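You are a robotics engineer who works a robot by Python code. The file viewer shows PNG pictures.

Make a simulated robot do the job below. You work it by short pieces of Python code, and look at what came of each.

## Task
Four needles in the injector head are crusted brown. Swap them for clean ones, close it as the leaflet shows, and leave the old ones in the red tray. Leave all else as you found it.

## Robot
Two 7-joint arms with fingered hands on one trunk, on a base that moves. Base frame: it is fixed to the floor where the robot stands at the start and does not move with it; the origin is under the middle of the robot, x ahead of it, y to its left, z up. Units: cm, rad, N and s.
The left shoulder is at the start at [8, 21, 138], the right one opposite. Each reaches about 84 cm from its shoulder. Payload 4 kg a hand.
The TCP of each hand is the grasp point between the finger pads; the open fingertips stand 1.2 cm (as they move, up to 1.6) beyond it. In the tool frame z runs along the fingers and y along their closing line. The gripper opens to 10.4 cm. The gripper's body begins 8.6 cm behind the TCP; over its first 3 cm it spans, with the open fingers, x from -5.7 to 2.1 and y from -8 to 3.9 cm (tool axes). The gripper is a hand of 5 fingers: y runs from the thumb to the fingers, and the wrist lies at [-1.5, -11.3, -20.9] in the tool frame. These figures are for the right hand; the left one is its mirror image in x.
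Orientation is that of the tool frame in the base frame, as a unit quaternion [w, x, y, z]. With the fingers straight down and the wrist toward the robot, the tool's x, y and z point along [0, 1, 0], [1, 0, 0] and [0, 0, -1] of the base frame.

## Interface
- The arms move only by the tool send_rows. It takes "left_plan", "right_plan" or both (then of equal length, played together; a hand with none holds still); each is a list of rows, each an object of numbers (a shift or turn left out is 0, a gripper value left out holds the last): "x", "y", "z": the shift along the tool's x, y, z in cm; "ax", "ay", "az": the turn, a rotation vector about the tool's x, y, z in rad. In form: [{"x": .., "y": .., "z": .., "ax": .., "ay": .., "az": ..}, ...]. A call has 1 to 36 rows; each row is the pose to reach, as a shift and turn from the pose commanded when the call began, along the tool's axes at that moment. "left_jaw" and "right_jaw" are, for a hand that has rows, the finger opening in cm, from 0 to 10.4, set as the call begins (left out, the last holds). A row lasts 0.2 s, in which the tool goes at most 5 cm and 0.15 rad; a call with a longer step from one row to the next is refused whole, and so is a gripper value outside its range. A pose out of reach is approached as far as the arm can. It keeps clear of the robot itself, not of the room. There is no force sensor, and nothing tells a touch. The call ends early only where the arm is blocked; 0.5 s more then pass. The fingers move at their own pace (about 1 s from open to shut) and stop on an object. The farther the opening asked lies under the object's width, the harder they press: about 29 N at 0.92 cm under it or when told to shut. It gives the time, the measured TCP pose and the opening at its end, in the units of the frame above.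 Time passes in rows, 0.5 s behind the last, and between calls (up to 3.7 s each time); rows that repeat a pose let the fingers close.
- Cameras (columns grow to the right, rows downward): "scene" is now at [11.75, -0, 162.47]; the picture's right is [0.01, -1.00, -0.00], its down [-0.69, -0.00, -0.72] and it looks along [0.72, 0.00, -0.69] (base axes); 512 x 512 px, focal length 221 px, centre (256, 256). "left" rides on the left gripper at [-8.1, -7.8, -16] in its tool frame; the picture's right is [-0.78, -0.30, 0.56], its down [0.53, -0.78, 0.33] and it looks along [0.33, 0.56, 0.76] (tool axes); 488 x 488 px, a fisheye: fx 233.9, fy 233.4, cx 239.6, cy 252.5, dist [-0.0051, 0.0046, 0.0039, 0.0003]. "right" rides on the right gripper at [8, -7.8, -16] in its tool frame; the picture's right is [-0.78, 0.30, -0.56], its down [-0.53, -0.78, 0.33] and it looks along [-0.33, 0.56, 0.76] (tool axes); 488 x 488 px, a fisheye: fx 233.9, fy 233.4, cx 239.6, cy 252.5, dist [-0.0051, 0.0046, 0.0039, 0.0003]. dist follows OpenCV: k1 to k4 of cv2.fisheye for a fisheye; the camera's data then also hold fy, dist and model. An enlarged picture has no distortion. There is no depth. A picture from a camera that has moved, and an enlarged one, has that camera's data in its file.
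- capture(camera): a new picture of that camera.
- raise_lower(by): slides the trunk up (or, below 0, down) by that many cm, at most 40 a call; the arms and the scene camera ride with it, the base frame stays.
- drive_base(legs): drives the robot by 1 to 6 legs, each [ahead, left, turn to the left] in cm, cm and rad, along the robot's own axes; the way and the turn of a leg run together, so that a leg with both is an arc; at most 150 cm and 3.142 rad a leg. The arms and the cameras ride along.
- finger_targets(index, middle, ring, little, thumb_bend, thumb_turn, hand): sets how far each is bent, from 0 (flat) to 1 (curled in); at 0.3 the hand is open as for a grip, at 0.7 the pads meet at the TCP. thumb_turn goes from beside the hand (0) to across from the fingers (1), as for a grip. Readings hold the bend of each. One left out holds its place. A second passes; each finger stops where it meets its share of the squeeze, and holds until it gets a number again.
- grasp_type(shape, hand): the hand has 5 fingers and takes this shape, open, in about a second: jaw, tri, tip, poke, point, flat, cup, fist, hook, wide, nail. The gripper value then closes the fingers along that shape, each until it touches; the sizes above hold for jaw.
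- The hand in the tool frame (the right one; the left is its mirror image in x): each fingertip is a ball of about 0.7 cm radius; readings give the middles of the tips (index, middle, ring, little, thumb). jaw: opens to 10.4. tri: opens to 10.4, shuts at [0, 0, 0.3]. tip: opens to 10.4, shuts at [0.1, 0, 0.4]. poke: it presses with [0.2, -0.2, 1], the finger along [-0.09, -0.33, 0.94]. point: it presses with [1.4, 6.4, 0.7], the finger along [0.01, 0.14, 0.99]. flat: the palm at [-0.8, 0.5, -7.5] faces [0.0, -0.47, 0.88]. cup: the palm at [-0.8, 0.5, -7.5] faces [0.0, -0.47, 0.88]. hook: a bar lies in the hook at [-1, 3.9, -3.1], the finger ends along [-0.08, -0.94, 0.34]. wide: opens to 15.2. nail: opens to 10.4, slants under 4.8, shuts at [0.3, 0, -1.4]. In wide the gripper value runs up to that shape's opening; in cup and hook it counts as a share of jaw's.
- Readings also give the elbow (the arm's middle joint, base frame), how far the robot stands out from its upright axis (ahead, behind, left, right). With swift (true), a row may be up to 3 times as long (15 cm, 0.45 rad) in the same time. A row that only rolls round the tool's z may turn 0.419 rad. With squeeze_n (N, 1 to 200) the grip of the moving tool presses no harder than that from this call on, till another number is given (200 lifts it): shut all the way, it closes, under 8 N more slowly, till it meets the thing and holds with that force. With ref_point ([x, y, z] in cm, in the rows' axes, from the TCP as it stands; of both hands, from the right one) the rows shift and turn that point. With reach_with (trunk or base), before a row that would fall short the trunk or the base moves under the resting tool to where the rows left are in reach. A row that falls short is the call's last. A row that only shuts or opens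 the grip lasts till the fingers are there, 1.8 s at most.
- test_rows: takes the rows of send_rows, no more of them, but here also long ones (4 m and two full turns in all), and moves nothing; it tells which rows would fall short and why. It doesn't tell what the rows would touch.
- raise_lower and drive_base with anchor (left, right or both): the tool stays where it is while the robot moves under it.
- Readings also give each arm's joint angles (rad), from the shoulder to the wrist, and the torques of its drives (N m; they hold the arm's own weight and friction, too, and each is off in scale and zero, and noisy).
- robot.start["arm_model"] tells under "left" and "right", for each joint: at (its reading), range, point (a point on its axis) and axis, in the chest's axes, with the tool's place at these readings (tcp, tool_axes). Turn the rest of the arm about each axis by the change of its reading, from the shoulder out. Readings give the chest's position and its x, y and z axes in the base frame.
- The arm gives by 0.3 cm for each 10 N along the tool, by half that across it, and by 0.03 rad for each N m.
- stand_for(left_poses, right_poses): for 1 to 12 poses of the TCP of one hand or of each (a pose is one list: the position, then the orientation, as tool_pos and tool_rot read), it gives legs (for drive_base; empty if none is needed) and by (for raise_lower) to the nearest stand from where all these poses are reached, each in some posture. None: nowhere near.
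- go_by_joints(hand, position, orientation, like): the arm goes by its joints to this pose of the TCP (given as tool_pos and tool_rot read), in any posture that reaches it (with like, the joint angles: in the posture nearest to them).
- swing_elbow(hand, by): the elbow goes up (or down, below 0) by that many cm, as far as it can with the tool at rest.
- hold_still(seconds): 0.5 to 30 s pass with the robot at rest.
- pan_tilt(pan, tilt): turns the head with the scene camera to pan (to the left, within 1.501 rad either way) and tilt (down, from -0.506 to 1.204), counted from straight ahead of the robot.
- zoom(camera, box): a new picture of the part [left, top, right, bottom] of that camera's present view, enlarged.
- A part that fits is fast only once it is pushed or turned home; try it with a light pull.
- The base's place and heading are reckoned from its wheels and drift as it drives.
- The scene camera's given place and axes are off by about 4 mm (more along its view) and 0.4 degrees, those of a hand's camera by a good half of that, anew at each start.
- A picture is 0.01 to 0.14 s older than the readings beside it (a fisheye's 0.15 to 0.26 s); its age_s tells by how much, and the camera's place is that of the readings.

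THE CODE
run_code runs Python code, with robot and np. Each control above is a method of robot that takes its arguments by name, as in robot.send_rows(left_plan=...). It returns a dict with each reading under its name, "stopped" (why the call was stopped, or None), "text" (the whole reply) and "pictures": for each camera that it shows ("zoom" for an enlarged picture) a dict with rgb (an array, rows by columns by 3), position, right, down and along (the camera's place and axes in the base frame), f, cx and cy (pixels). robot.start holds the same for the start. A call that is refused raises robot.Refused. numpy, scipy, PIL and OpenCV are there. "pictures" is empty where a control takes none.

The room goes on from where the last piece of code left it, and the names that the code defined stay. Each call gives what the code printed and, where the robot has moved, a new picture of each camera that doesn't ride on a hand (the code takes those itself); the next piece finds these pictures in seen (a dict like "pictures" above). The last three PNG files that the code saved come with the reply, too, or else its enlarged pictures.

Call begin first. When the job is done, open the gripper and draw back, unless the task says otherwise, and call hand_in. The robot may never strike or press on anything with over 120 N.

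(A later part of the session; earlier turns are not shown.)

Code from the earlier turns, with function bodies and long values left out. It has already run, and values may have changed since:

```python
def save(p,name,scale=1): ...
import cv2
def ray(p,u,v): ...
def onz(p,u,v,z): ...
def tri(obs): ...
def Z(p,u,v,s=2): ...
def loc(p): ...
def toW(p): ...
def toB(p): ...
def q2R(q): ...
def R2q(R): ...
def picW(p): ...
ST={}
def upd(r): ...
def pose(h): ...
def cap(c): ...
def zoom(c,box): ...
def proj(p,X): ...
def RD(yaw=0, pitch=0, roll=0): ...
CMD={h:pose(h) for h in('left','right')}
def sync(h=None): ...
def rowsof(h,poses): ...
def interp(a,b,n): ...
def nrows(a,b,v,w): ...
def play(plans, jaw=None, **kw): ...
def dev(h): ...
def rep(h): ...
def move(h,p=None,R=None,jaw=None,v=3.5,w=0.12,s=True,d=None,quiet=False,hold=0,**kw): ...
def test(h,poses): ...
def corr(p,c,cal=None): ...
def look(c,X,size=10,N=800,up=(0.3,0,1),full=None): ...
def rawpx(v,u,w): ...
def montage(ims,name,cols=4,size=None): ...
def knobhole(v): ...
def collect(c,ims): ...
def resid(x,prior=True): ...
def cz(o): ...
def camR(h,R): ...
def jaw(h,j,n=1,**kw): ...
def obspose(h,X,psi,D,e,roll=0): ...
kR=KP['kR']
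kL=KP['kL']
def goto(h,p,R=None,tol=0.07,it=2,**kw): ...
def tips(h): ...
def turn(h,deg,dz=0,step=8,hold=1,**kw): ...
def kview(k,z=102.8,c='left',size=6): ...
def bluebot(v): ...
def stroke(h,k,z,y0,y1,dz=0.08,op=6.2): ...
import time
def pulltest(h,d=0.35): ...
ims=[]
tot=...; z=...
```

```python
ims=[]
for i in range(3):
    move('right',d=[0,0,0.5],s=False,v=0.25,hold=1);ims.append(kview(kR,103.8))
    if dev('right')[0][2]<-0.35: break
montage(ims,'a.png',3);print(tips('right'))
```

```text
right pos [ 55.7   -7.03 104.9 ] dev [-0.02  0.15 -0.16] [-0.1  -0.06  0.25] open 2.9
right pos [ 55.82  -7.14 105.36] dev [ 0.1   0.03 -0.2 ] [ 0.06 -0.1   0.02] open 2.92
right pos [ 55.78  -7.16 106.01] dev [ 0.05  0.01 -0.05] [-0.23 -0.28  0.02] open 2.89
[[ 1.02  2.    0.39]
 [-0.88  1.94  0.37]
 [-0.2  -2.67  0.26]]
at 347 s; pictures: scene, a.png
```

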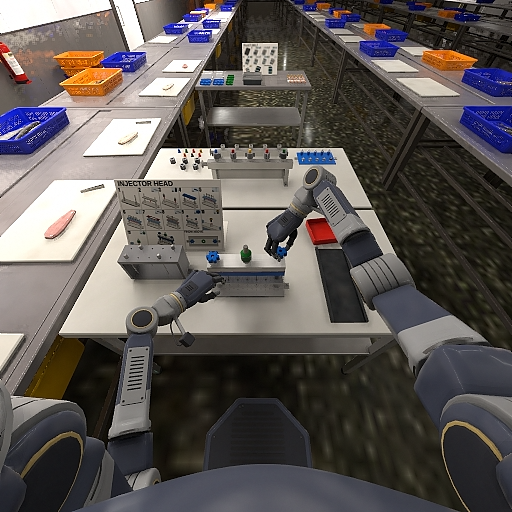

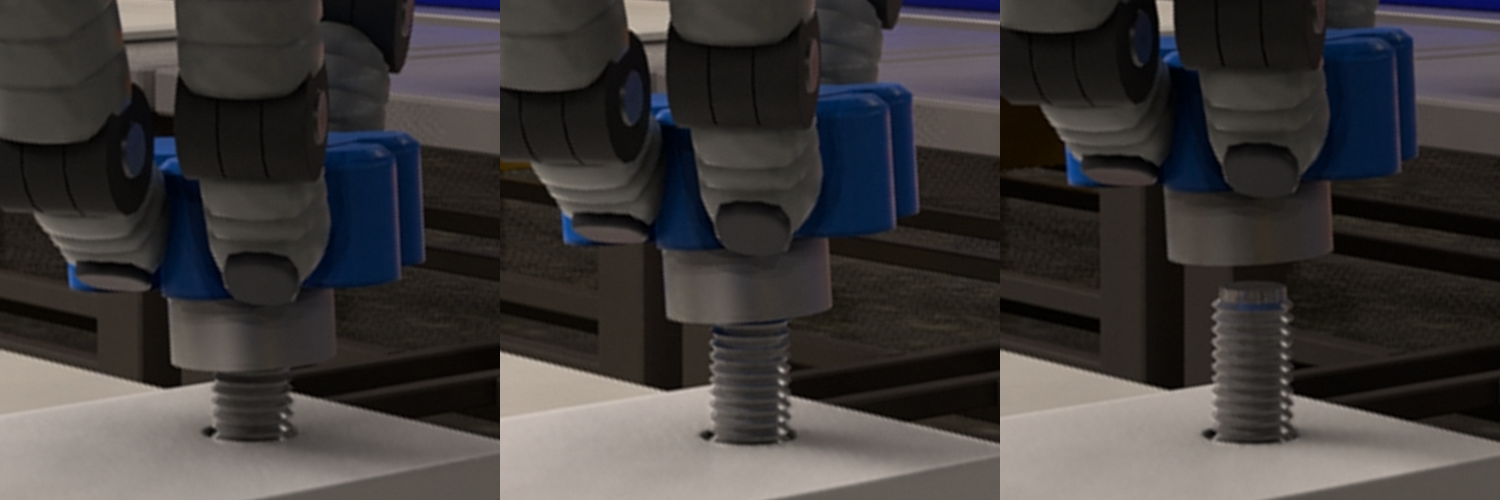

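```python
move('right',d=[0,0,4],v=1.5)
move('right',[52,-30,104],RD(30),w=0.1)
move('right',[52,-30,93],RD(30))
a=look('right',[46,-30,85.3],20,750);b=look('scene',[46,-30,85.3],20,750)
montage([a,b],'a.png');ma,mb=a,b
```

```text
right pos [ 55.74  -7.19 110.12] dev [-0.04 -0.03  0.11] [0.1  0.06 0.  ] open 2.92
right pos [ 52.16 -29.72 104.07] dev [0.16 0.28 0.07] [ 0.05  0.22 -0.06] open 2.92
right pos [ 51.76 -30.18  92.91] dev [-0.24 -0.18 -0.09] [ 0.09 -0.14 -0.06] open 2.92
at 354 s; pictures: scene, a.png
```

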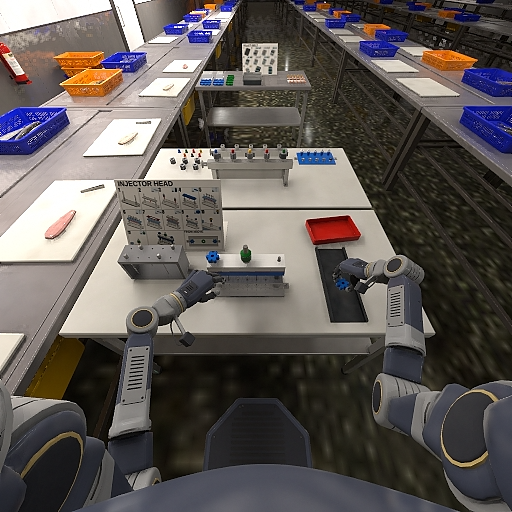

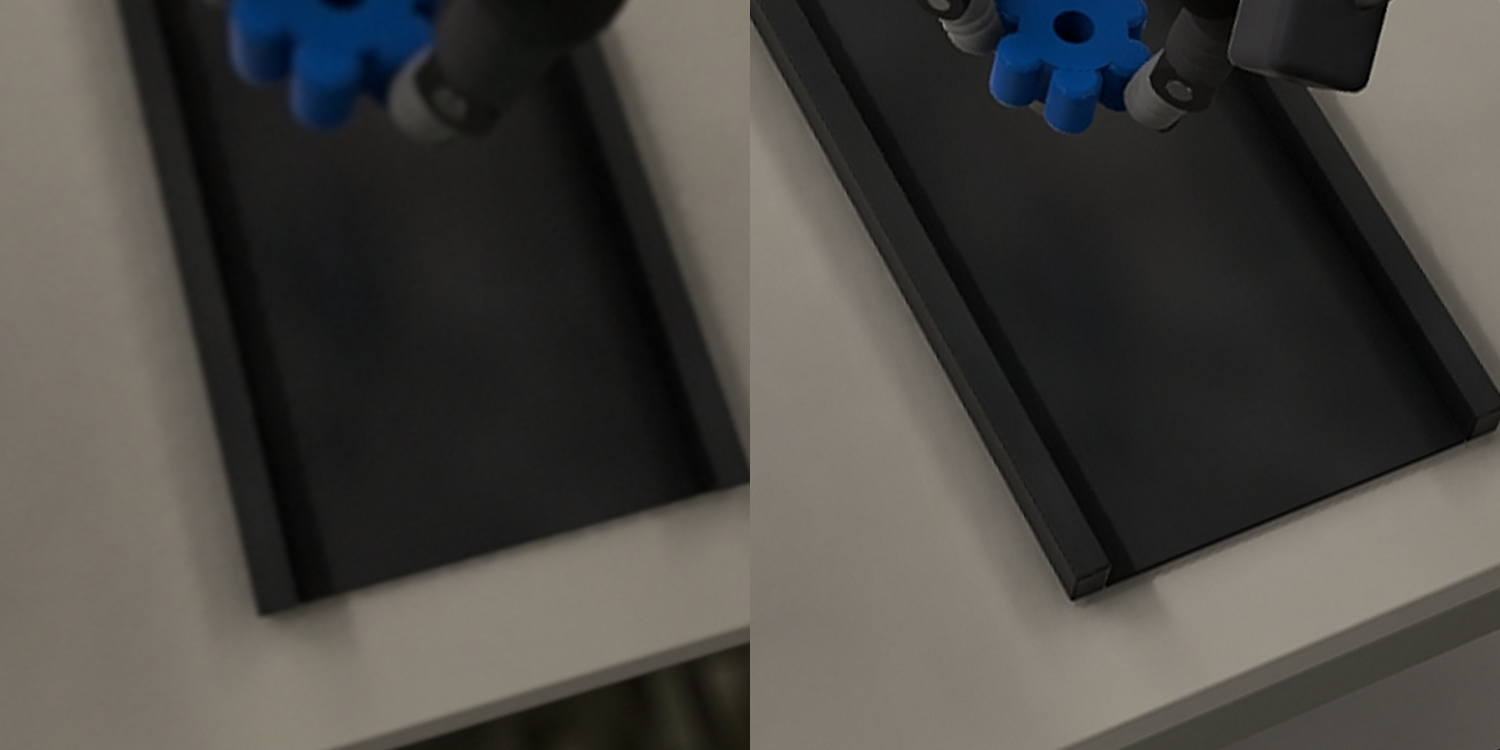

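```python
def descend(h,zmin,step=0.2,thr=0.18,verbose=True,d=np.array([0,0,-1.])):
    # steps down till measured motion lags the commanded one by thr
    p0=pose(h)[0].copy();c0=CMD[h][0].copy();log=[]
    while CMD[h][0][2]>zmin+1e-6:
        st=min(step,CMD[h][0][2]-zmin)
        r=move(h,d=d*st,s=False,quiet=True,hold=0)
        lag=(CMD[h][0]-c0)@d-(pose(h)[0]-p0)@d
        log.append((round(float(CMD[h][0][2]),2),round(float(pose(h)[0][2]),2),round(float(lag),2)))
        if lag>thr or r['stopped']: break
    if verbose: print(log)
    return lag>thr
goto('right',[52,-30,88.6],RD(30),v=1.5)
print(descend('right',86.9))
ims=[look('right',[52,-30,87],9,600),look('left',[52,-30,87],9,600,up=(0,0,1))]
montage(ims,'a.png')
```

```text
right pos [ 52.16 -29.89  88.47] dev [ 0.16  0.11 -0.13] [-0.39 -0.14  0.11] open 2.92
[(88.4, 88.32, 0.05), (88.2, 88.12, 0.05), (88.0, 87.93, 0.06), (87.8, 87.79, 0.12), (87.6, 87.57, 0.1), (87.4, 87.44, 0.17), (87.2, 87.41, 0.34)]
True
at 361 s; pictures: scene, a.png
```

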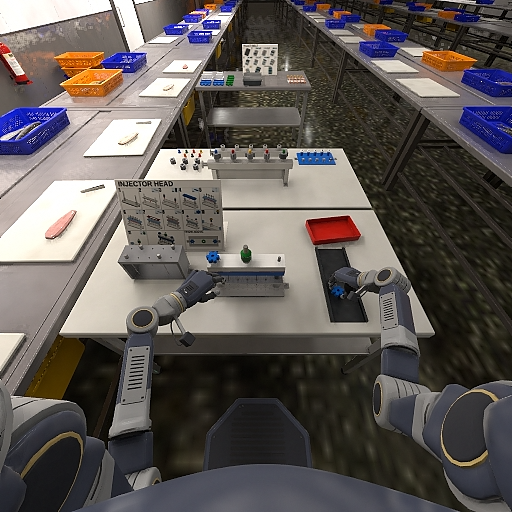

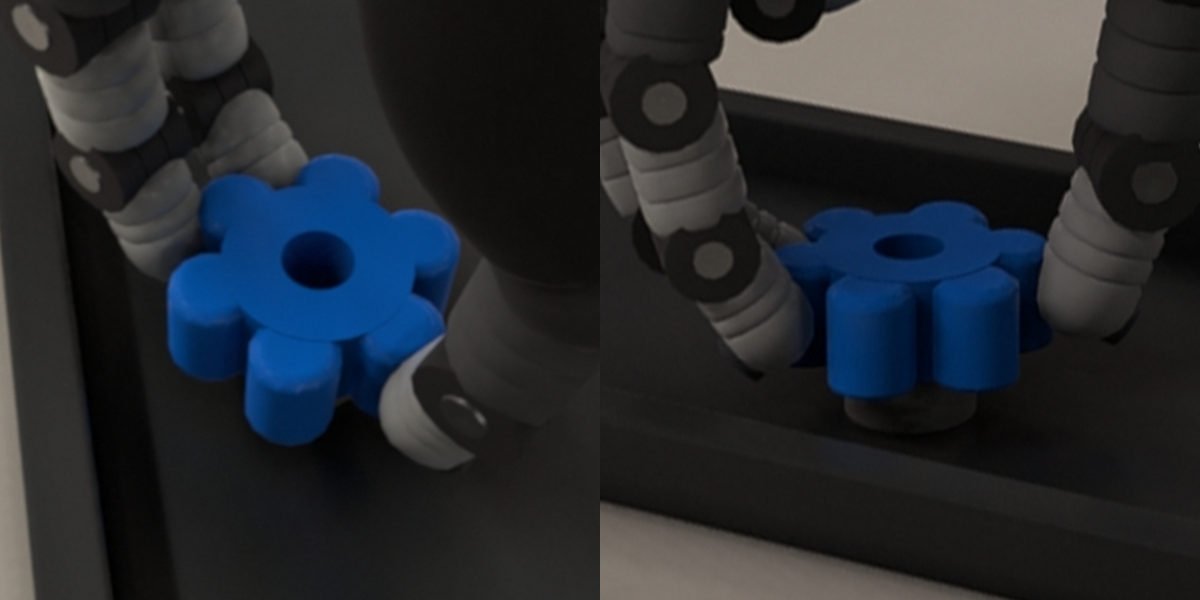

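```python
move('right',d=[0,0,0.15],s=False,quiet=True)
jaw('right',6.2,5)
move('right',d=[0,0,10],v=2)
a=look('right',[52,-30,87.8],6,400);b=look('scene',[52,-30,87.8],6,400);c=look('left',[52,-30,87.8],6,400)
montage([a,b,c],'a.png')
move('left',[44,18,114],RD(-30,15))
upd(robot.grasp_type(shape='tri',hand='left'));sync();jaw('left',6.3,4)
move('left',[kL[0],kL[1],110],RD(0))
for yaws in ([0,-20,-40,-60,-80,-100,-120,-140],[0,20,40,60,80,100]):
    print(test('left',[(np.array([kL[0],kL[1],103.6]),RD(y)) for y in yaws]))
p,R=obspose('right',[55.7,14.9,104],40,36,8);print(p)
upd(robot.grasp_type(shape='tip',hand='right'));sync();jaw('right',2.0,2)
move('right',[45,-20,103],RD(40,25));move('right',p,R);print(ST['right_joint angles'],toW(ST['right_elbow']))
```

```text
right pos [ 51.97 -29.86  97.26] dev [0.04 0.16 0.19] [-0.14 -0.08 -0.08] open 6.23
left pos [ 44.1   17.97 113.81] dev [ 0.1  -0.03 -0.19] [-0.01  0.18  0.03] open 2.12
left pos [ 55.37  14.94 109.95] dev [-0.41  0.07 -0.05] [ 0.1  -0.05  0.06] open 6.2
every row is in reach
left fingertips at the last pose, as now bent (base frame): [[122.7, 9.3, 103.4], [122.8, 7.6, 103.4], [127.6, 6.5, 109.4], [127.8, 5.5, 110.0], [130.5, 9.4, 103.5]]
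every row is in reach
left fingertips at the last pose, as now bent (base frame): [[128.9, 12.1, 103.4], [127.3, 12.9, 103.4], [124.0, 9.3, 109.4], [123.0, 9.7, 110.0], [125.0, 5.4, 103.5]]
[ 45.68  -3.95 100.93]
right pos [ 44.96 -20.01 102.87] dev [-0.04 -0.01 -0.13] [-0.19  0.15 -0.03] open 2.07
right pos [ 45.38  -3.99 100.9 ] dev [-0.31 -0.04 -0.03] [ 0.02 -0.21  0.32] open 2.07
[0.646, -0.239, -0.581, 1.761, 1.066, -0.813, -1.319] [ -0.09 -16.63 109.17]
at 378 s; pictures: scene, a.png
```

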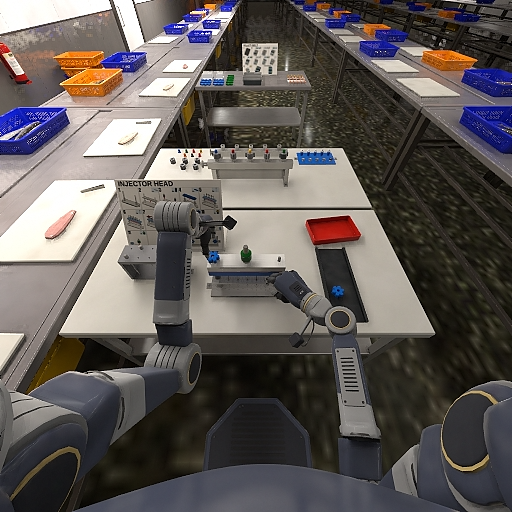

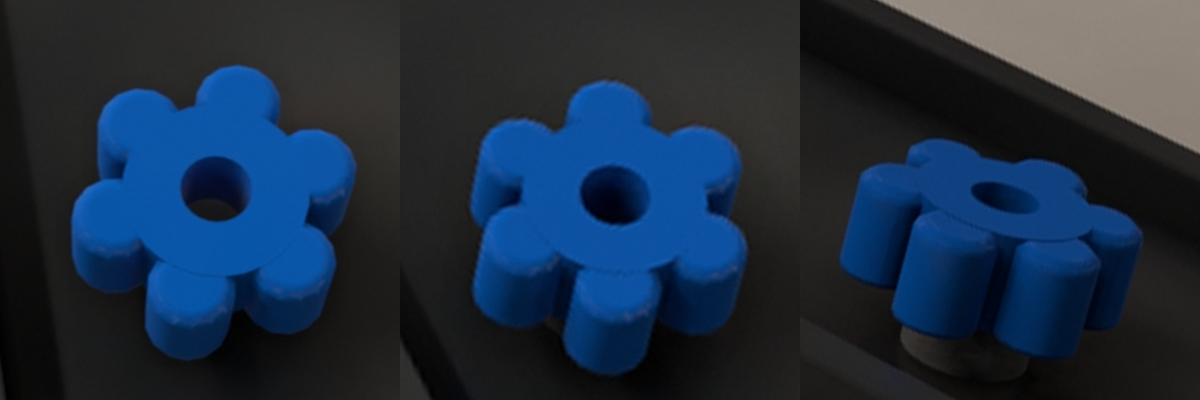

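```python
goto('left',[kL[0],kL[1],103.6],RD(0),v=1.5)
ims=[kview(kL,103.3,'right',8)];totL=0
for i in range(4):
    z=103.6+0.15*totL/360
    r=stroke('left',kL,z,-120,60);totL+=180;rep('left');ims.append(kview(kL,103.3,'right'))
    print(totL,bluebot(ims[-1]),tips('left').ravel())
    if r['stopped']: break
montage(ims,'a.png',3)
```

```text
left pos [ 55.81  14.86 103.8 ] dev [ 0.03 -0.    0.2 ] [-0.16 -0.05 -0.09] open 6.2
left pos [ 55.7   14.89 103.6 ] dev [-0.08  0.02 -0.  ] [ 0.24 -0.22  0.1 ] open 6.2
left pos [ 55.64  15.04 103.72] dev [-0.14  0.18  0.04] [ 0.23 -0.11  0.16] open 2.9
180 (np.int32(162), np.int32(338)) [-0.98  2.24  0.41  0.95  2.31  0.48 -0.02 -2.26  0.34]
left pos [ 55.57  14.88 103.71] dev [-0.21  0.02  0.03] [ 0.01 -0.23  0.16] open 6.12
left pos [ 55.73  15.18 103.78] dev [-0.05  0.32  0.02] [-0.1  -0.35  0.  ] open 2.89
360 (np.int32(156), np.int32(333)) [-0.83  2.2   0.43  0.8   2.29  0.43 -0.06 -2.28  0.32]
left pos [ 55.83  14.89 103.77] dev [0.05 0.02 0.02] [0.22 0.24 0.  ] open 6.38
left pos [ 55.59  15.07 103.75] dev [-0.19  0.2  -0.08] [0.23 0.12 0.  ] open 2.9
540 (np.int32(149), np.int32(326)) [-0.81  2.2   0.49  0.8   2.39  0.38  0.29 -2.36  0.26]
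left pos [ 55.84  14.94 103.74] dev [ 0.06  0.08 -0.09] [-0.23 -0.12 -0.25] open 6.17
left pos [ 55.64  14.98 103.77] dev [-0.14  0.12 -0.14] [ 0.01 -0.23 -0.15] open 3.1
720 (np.int32(136), np.int32(312)) [-0.89  2.16  0.44  0.85  2.33  0.25  0.19 -2.19  0.25]
at 442 s; pictures: scene, a.png
```

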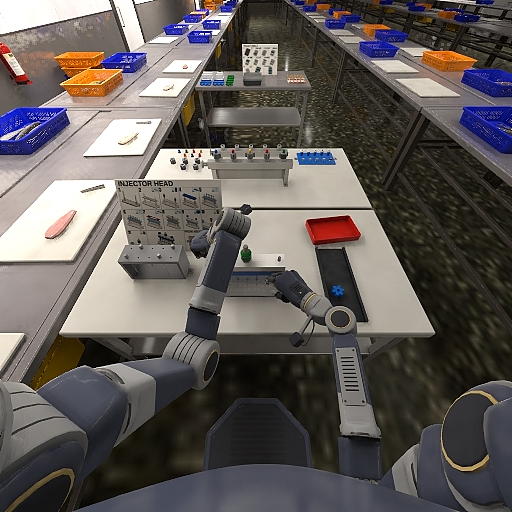

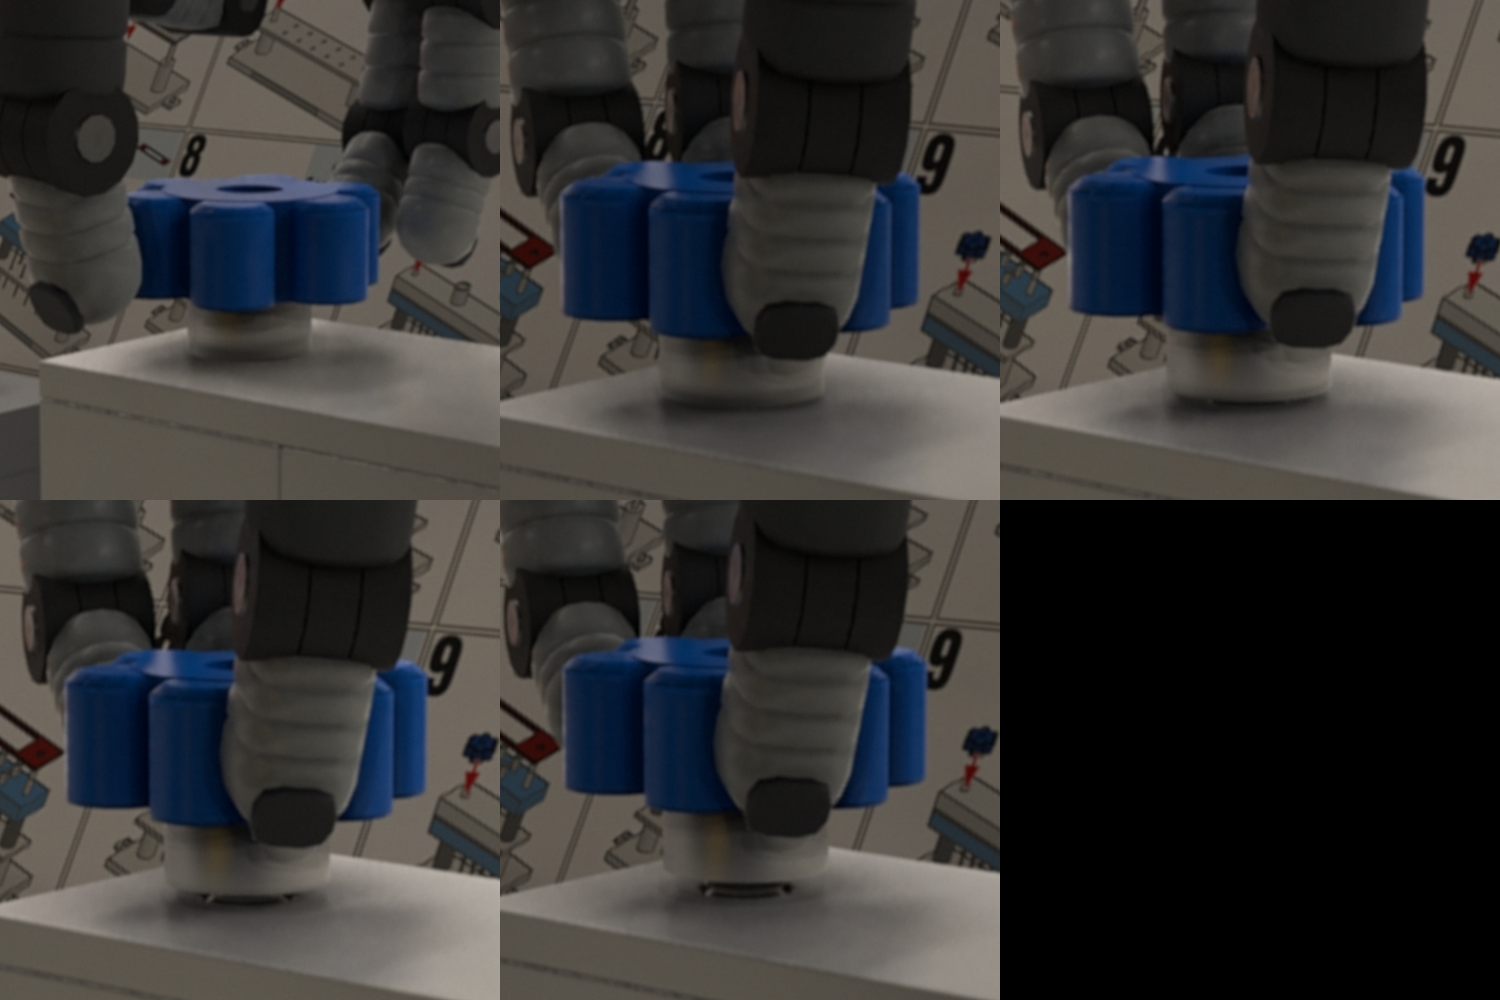

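```python
ims=[]
for i in range(9):
    z=103.6+min(0.15*totL/360,0.8)
    r=stroke('left',kL,z,-120,60);totL+=180;ims.append(kview(kL,103.3,'right'))
    dz=pulltest('left') if totL>1500 else 0
    print(totL,bluebot(ims[-1]),'pull',dz,ST['left_opening'])
    if dz>0.17 or r['stopped']: break
montage(ims,'a.png',5,300)
```

```text
left pos [ 55.72  14.8  103.83] dev [-0.06 -0.07 -0.07] [ 0.12 -0.11 -0.15] open 6.09
900 (np.int32(130), np.int32(306)) pull 0 2.87
left pos [ 55.84  14.97 103.94] dev [ 0.06  0.1  -0.04] [-0.11 -0.    0.26] open 6.17
1080 (np.int32(143), np.int32(295)) pull 0 2.85
left pos [ 55.73  14.86 104.12] dev [-0.05 -0.    0.07] [-0.01  0.23  0.26] open 6.08
1260 (np.int32(117), np.int32(291)) pull 0 2.83
left pos [ 55.63  14.93 103.99] dev [-0.15  0.06 -0.14] [-0.01  0.23  0.  ] open 6.2
1440 (np.int32(109), np.int32(283)) pull 0 3.06
left pos [ 55.84  14.8  104.16] dev [ 0.06 -0.07 -0.04] [-0.11 -0.   -0.09] open 6.29
1620 (np.int32(104), np.int32(271)) pull 0.1700000000000017 2.56
at 523 s; pictures: scene, a.png
```

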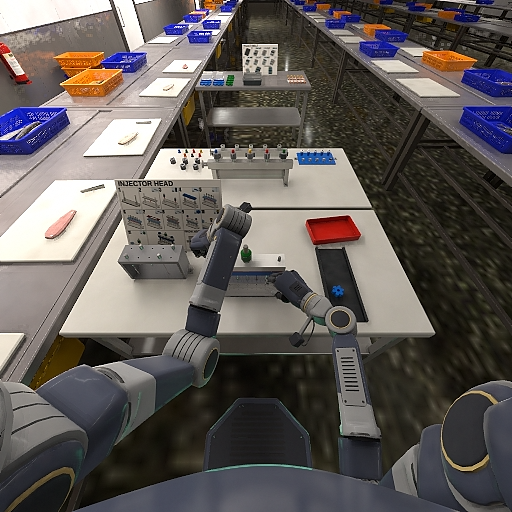

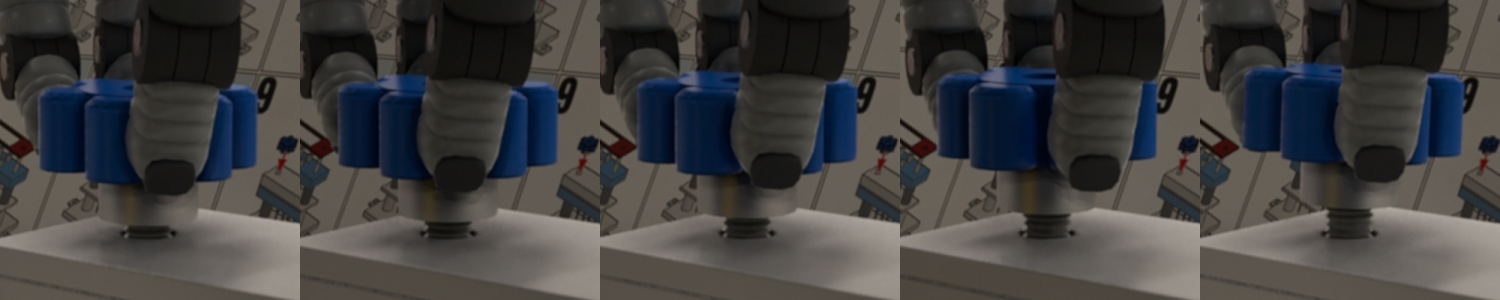

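```python
print(tips('left'));rep('left')
ims=[]
for i in range(4):
    z0=pose('left')[0][2]
    turn('left',6,dz=0.4,step=3);rep('left');ims.append(kview(kL,103.8,'right'))
    if pose('left')[0][2]-z0<0.2: break
montage(ims,'a.png',4,375);print(tips('left'))
```

```text
[[-0.86  2.08  0.44]
 [ 0.98  1.96  0.35]
 [ 0.09 -2.39  0.23]]
left pos [ 55.48  15.14 104.3 ] dev [-0.3   0.27  0.02] [0.1  0.46 0.16] open 2.56
left pos [ 55.67  15.07 104.53] dev [-0.11  0.21 -0.15] [0.3  0.6  0.12] open 2.49
left pos [ 55.56  15.12 105.03] dev [-0.22  0.26 -0.05] [0.1  0.13 0.16] open 2.48
left pos [ 55.82  14.79 105.48] dev [ 0.04 -0.08 -0.  ] [ 0.18  0.27 -0.04] open 2.47
left pos [ 55.74  14.81 106.02] dev [-0.04 -0.06  0.14] [ 0.14 -0.08  0.08] open 2.41
[[-0.74  1.87  0.37]
 [ 0.87  1.88  0.5 ]
 [ 0.05 -2.29  0.36]]
at 526 s; pictures: scene, a.png
```

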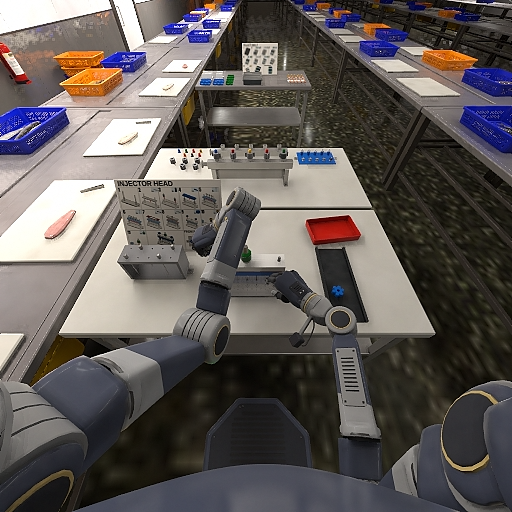

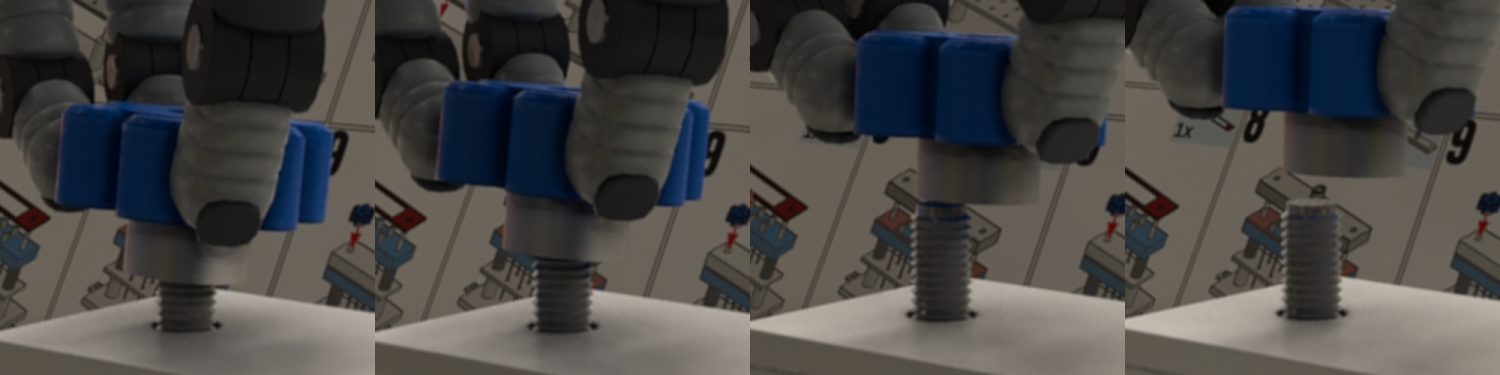

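```python
move('left',d=[0,0,5],v=1.5)
move('left',[46,34,108],RD(-10),w=0.1)
move('left',[46,36,92],RD(-10))
goto('left',[46,36,88.4],RD(-10),v=1.5)
print(descend('left',86.7))
ims=[look('left',[46,36,87],9,600),look('right',[46,36,87],9,600,up=(0,0,1))]
montage(ims,'a.png')
```

```text
left pos [ 55.74  14.66 110.92] dev [-0.   -0.14 -0.1 ] [0. 0. 0.] open 2.41
left pos [ 46.07  34.11 107.91] dev [ 0.07  0.11 -0.09] [-0.25  0.03  0.12] open 2.49
left pos [45.99 36.04 91.94] dev [-0.01  0.04 -0.06] [0.13 0.19 0.01] open 2.44
left pos [45.99 36.11 88.49] dev [-0.01  0.11  0.09] [ 0.29 -0.19  0.01] open 2.44
[(88.2, 88.37, 0.08), (88.0, 88.29, 0.2)]
True
at 537 s; pictures: scene, a.png
```

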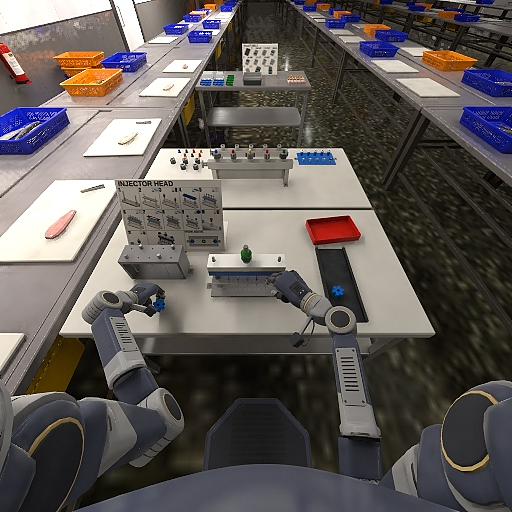

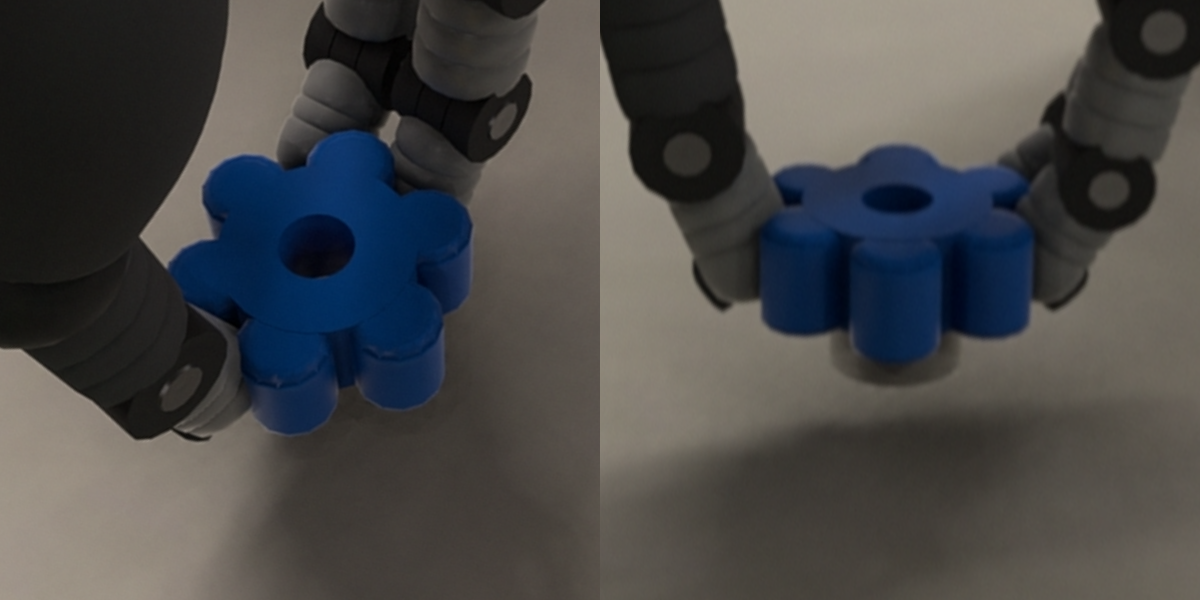

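```python
print(descend('left',86.7,thr=0.2))
ims=[look('left',[46,36,87],9,600),look('right',[46,36,87],9,600,up=(0,0,1))]
montage(ims,'a.png')
```

```text
[(87.8, 87.88, -0.21), (87.6, 87.76, -0.13), (87.4, 87.56, -0.13), (87.2, 87.31, -0.18), (87.0, 87.16, -0.13), (86.8, 86.98, -0.11), (86.7, 86.94, -0.05)]
False
at 541 s; pictures: scene, a.png
```

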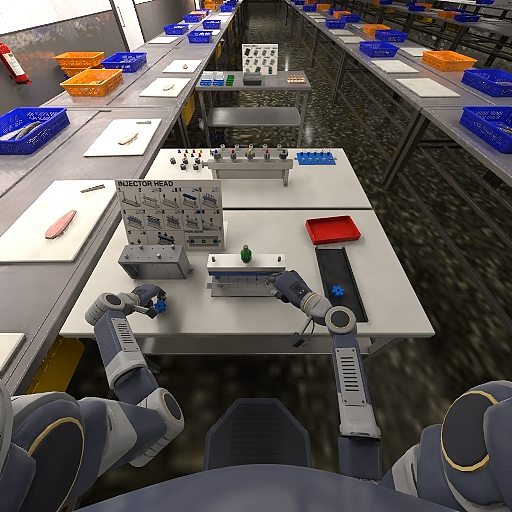

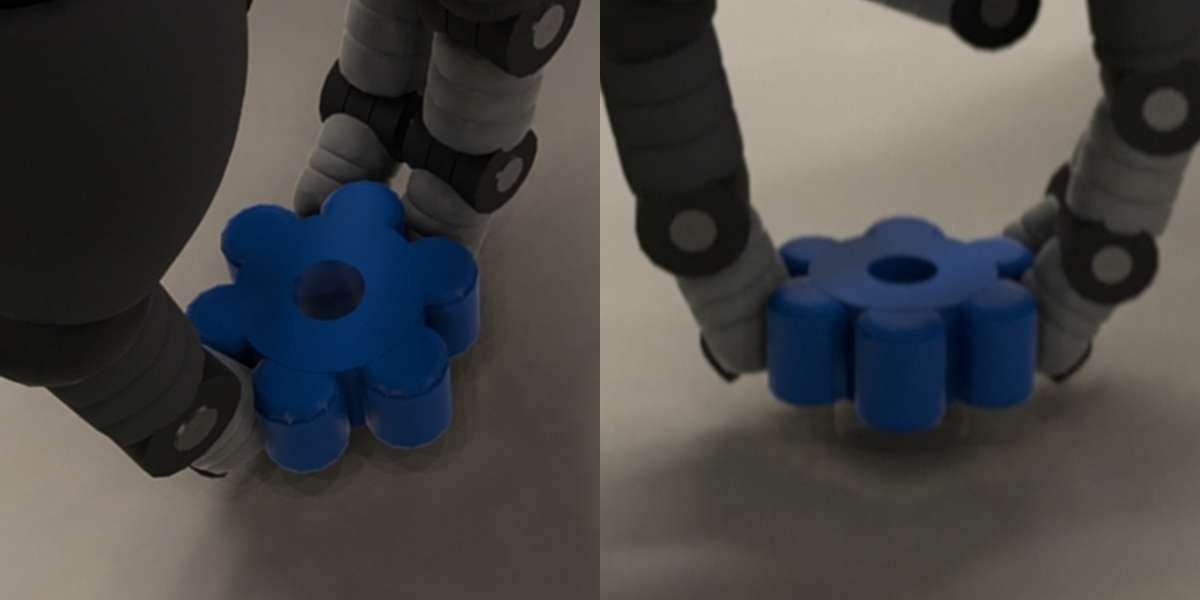

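```python
P,e=tri([(ims[0],328,290),(ims[1],302,269)]);print(P,e)
if P[2]<87.75:
    jaw('left',6.2,5)
    move('left',d=[0,0,10],v=2)
    a=look('left',P,6,400);b=look('scene',P,6,400);c=look('right',P,6,400)
    montage([a,b,c],'a.png')
```

```text
[45.79 35.33 87.84] [0.03, 0.03]
at 541 s; pictures: none, as the robot has not moved
```

```python
print(descend('left',86.2,step=0.25,thr=0.3))
a=look('left',P,6,400);c=look('right',P,6,400)
ea,ec=knobhole(a),knobhole(c)
if ea and ec: print(tri([(a,*ea[0]),(c,*ec[0])]))
montage([a,c],'a.png')
```

```text
[(86.45, 87.04, 0.35)]
True
(array([45.96, 35.39, 87.65]), [0.04, 0.04])
at 542 s; pictures: scene, a.png
```

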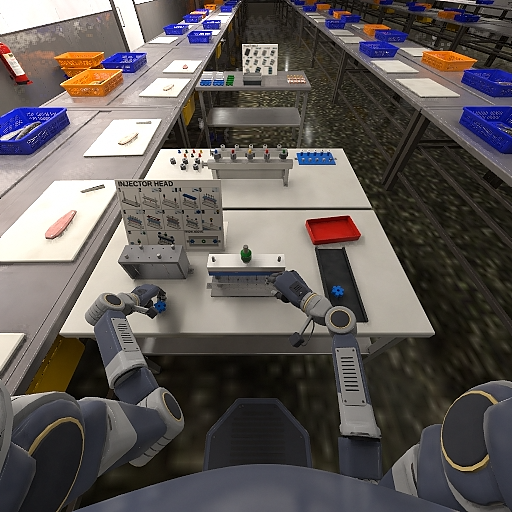

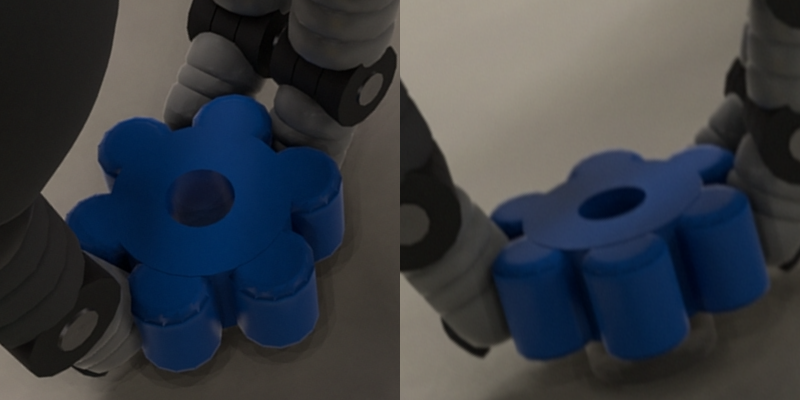

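```python
move('left',d=[0,0,0.3],s=False,quiet=True)
jaw('left',6.2,5)
move('left',d=[0,0,10],v=2)
P=np.array([45.96,35.39,87.65]);a=look('left',P,6,400);b=look('scene',P,6,400);c=look('right',P,6,400)
montage([a,b,c],'a.png')
move('left',[46,28,110],RD(0,0,-15),jaw=8.2)
move('right',[44,-14,110],RD(10,10,10))
upd(robot.grasp_type(shape='tri',hand='right'));sync();jaw('right',8.2,4)
HC=np.array([55.75,3.85])
move('left',[55.75,3.85+10.5+2,108],RD(0,0,-15))
move('right',[55.75,3.85-10.5-2,108],RD(0,0,15))
ims=[look('left',[kL[0],kL[1],102],8,600),look('right',[kR[0],kR[1],102],8,600)]
montage(ims,'b.png')
print(test('left',[(np.array([55.75,14.35,100.8]),RD(0,0,-15)),(np.array([55.75,14.35,107]),RD(0,0,-15)),(np.array([43,14.35,107]),RD(0,0,-15)),(np.array([43,14.35,97]),RD(0,0,-15)),(np.array([43,14.35,86.7]),RD(0,0,-15))]))
print(test('right',[(np.array([55.75,-6.65,100.8]),RD(0,0,15)),(np.array([55.75,-6.65,107]),RD(0,0,15)),(np.array([43,-6.65,107]),RD(0,0,15)),(np.array([43,-6.65,97]),RD(0,0,15)),(np.array([43,-6.65,86.7]),RD(0,0,15))]))
```

```text
left pos [45.97 36.05 96.91] dev [ 0.   -0.02 -0.08] [0.06 0.1  0.11] open 6.26
left pos [ 46.23  28.11 110.07] dev [0.23 0.11 0.07] [ 0.05  0.32 -0.26] open 8.24
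right pos [ 44.   -14.14 110.22] dev [-0.   -0.14  0.22] [ 0.3  -0.12 -0.21] open 2.08
left pos [ 55.77  16.26 108.04] dev [ 0.02 -0.09  0.04] [-0.02 -0.23  0.23] open 8.24
right pos [ 55.9   -8.57 108.01] dev [0.15 0.08 0.01] [-0.28  0.7  -0.12] open 8.41
every row is in reach
left fingertips at the last pose, as now bent (base frame): [[119.0, 12.3, 86.5], [120.0, 13.7, 86.1], [117.1, 19.3, 91.3], [117.7, 20.4, 91.7], [111.5, 18.4, 86.4]]
every row is in reach
right fingertips at the last pose, as now bent (base frame): [[108.8, -3.5, 86.4], [107.8, -4.9, 85.9], [101.5, -4.5, 91.2], [100.7, -5.5, 91.5], [100.1, 1.0, 86.1]]
at 555 s; pictures: scene, a.png, b.png
```

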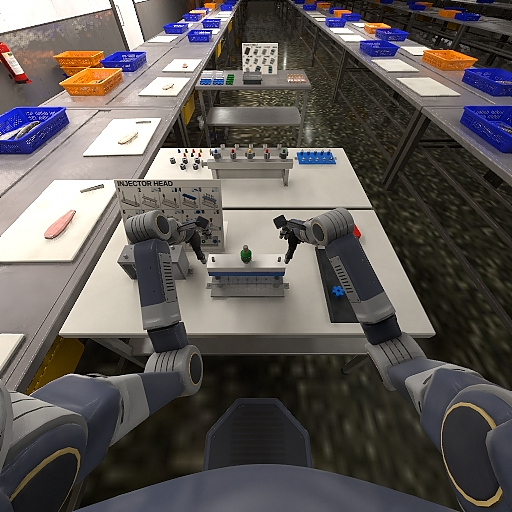

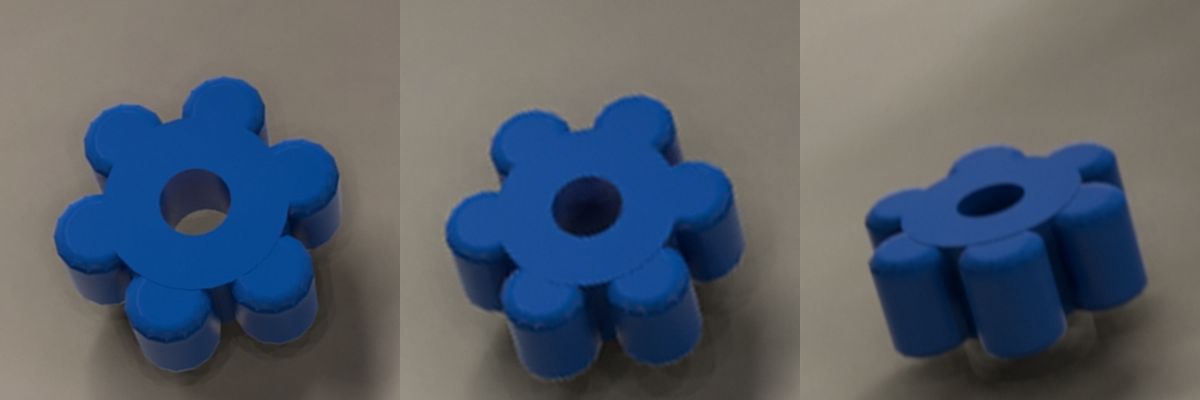

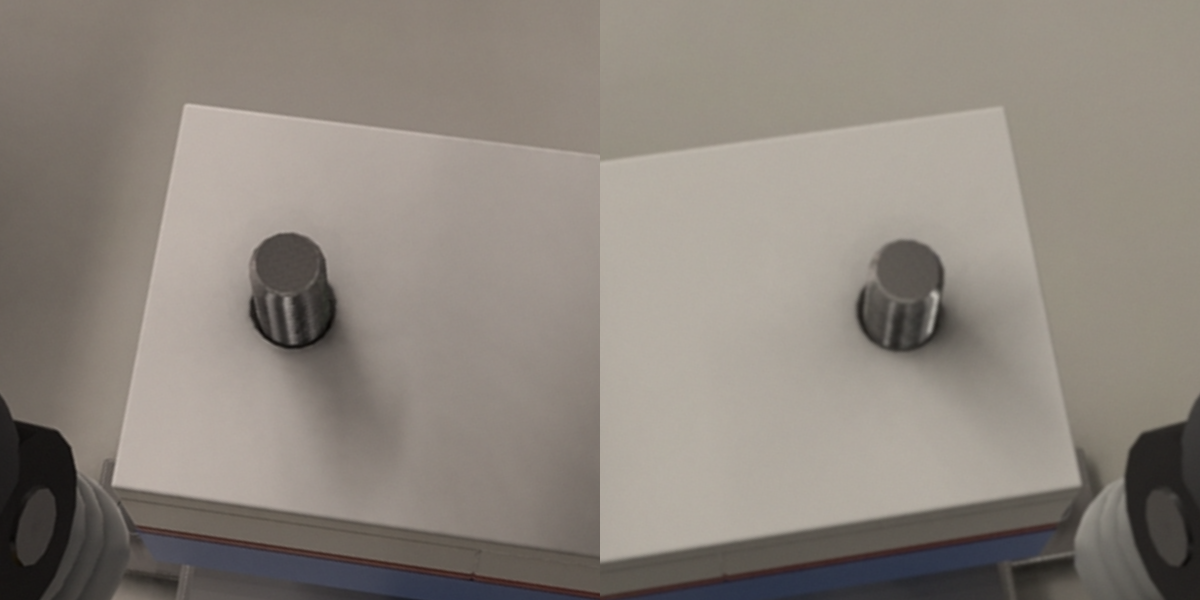

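```python
print('stud tops',onz(ims[0],288,262,103.3),onz(ims[1],308,270,103.3))
print('holes',onz(ims[0],293,308,101.5),onz(ims[1],299,312,101.5))
print('corners',onz(ims[0],186,104,101.5),onz(ims[0],114,485,101.5),onz(ims[1],402,107,101.5),onz(ims[1],481,485,101.5))
def move2(tl=None,tr=None,d=None,v=2,w=0.1,s=False,jaw=None,hold=0,quiet=False,**kw):
    if s: sync()
    T={}
    for h,t_ in(('left',tl),('right',tr)):
        p,R=CMD[h] if t_ is None else t_
        T[h]=(np.array(p,float)+(0 if d is None else np.array(d,float)),R)
    n=max(nrows(CMD[h],T[h],v,w) for h in T)
    pl={h:interp(CMD[h],T[h],n) for h in T}
    for h in pl: pl[h]+=[pl[h][-1]]*hold
    r=play(pl,jaw=jaw,**kw)
    if not quiet: rep('left');rep('right')
    return r
GL=(np.array([55.78,14.35,100.95]),RD(0,0,-15));GR=(np.array([55.72,-6.65,100.95]),RD(0,0,15))
move2(GL,GR,d=[0,0,4],s=True)
move2(GL,GR,s=True,v=1)
ims=[look('left',[kL[0],kL[1],101],12,600),look('right',[kR[0],kR[1],101],12,600)]
montage(ims,'a.png')
```

```text
stud tops [ 55.84  14.96 103.3 ] [ 55.7   -7.21 103.3 ]
holes [ 55.81  14.98 101.5 ] [ 55.7   -7.19 101.5 ]
corners [ 58.61  16.95 101.5 ] [ 53.05  16.96 101.5 ] [ 58.45  -9.17 101.5 ] [ 52.94  -9.15 101.5 ]
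left pos [ 55.6   14.26 104.97] dev [-0.18 -0.09  0.02] [-0.07 -0.09  0.11] open 8.24
right pos [ 55.7   -6.54 104.87] dev [-0.02  0.11 -0.08] [ 0.1  -0.61  0.27] open 8.41
left pos [ 55.74  14.45 100.92] dev [-0.04  0.1  -0.03] [-0.11 -0.01 -0.47] open 8.24
right pos [ 55.83  -6.54 100.81] dev [ 0.11  0.11 -0.14] [ 0.38 -0.01 -0.42] open 8.41
at 557 s; pictures: scene, a.png
```

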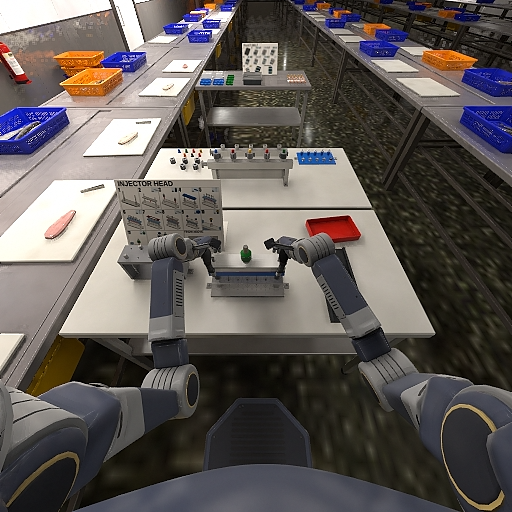

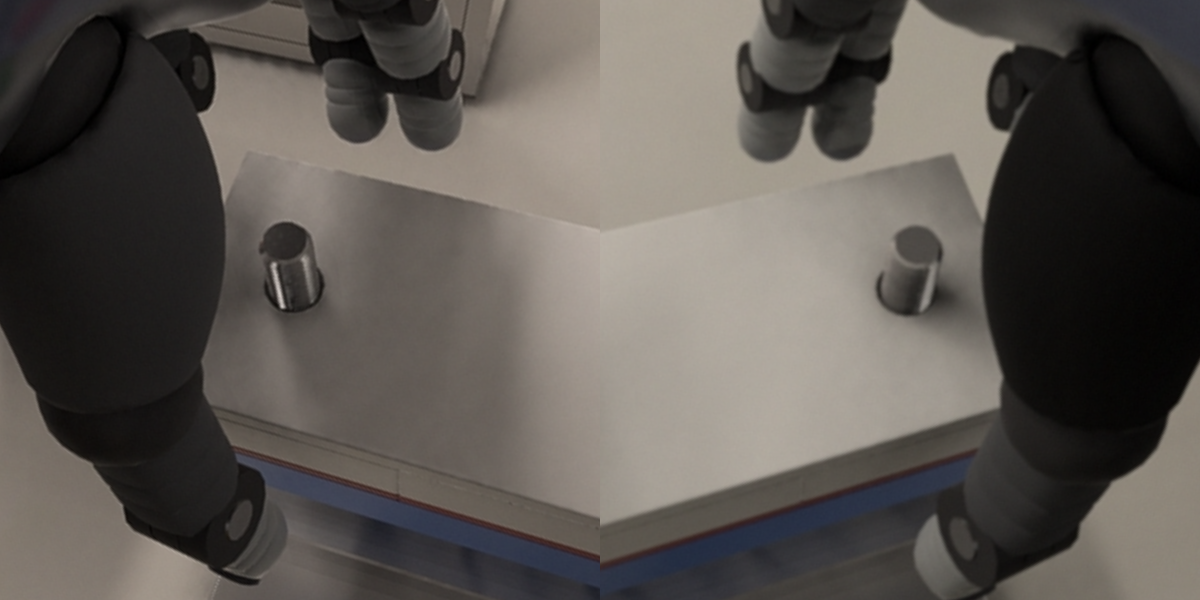

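```python
move2(jaw=0,hold=6,squeeze_n=25)
print(tips('left'),tips('right'))
LIDG={h:pose(h) for h in('left','right')}
ims=[look('left',[kL[0],kL[1]-2,101],12,500),look('right',[kR[0],kR[1]+2,101],12,500),look('scene',[55.75,3.85,101],30,500)]
move2(d=[0,0,1.0],v=0.25,hold=1)
print(tips('left'),tips('right'))
ims+=[look('left',[kL[0],kL[1]-2,101],12,500),look('right',[kR[0],kR[1]+2,101],12,500),look('scene',[55.75,3.85,101],30,500)]
montage(ims,'a.png',3)
```

```text
left pos [ 55.76  14.44 100.91] dev [-0.02  0.09 -0.04] [ 0.04  0.06 -0.33] open 4.44
right pos [ 55.8   -6.51 100.76] dev [ 0.08  0.14 -0.19] [ 0.37 -0.02 -0.32] open 4.54
[[-0.88  3.01  0.42]
 [ 0.9   3.02  0.44]
 [ 0.04 -3.44  0.32]] [[ 0.84  3.16  0.36]
 [-0.87  3.21  0.39]
 [ 0.01 -3.21  0.23]]
left pos [ 55.95  14.36 101.98] dev [0.17 0.01 0.03] [ 0.05  0.04 -0.48] open 4.39
right pos [ 55.73  -6.5  101.92] dev [ 0.01  0.15 -0.03] [ 0.23  0.17 -0.14] open 4.53
[[-0.88  3.01  0.42]
 [ 0.9   3.02  0.44]
 [ 0.04 -3.44  0.32]] [[ 0.84  3.16  0.36]
 [-0.87  3.21  0.39]
 [ 0.01 -3.21  0.23]]
at 563 s; pictures: scene, a.png
```

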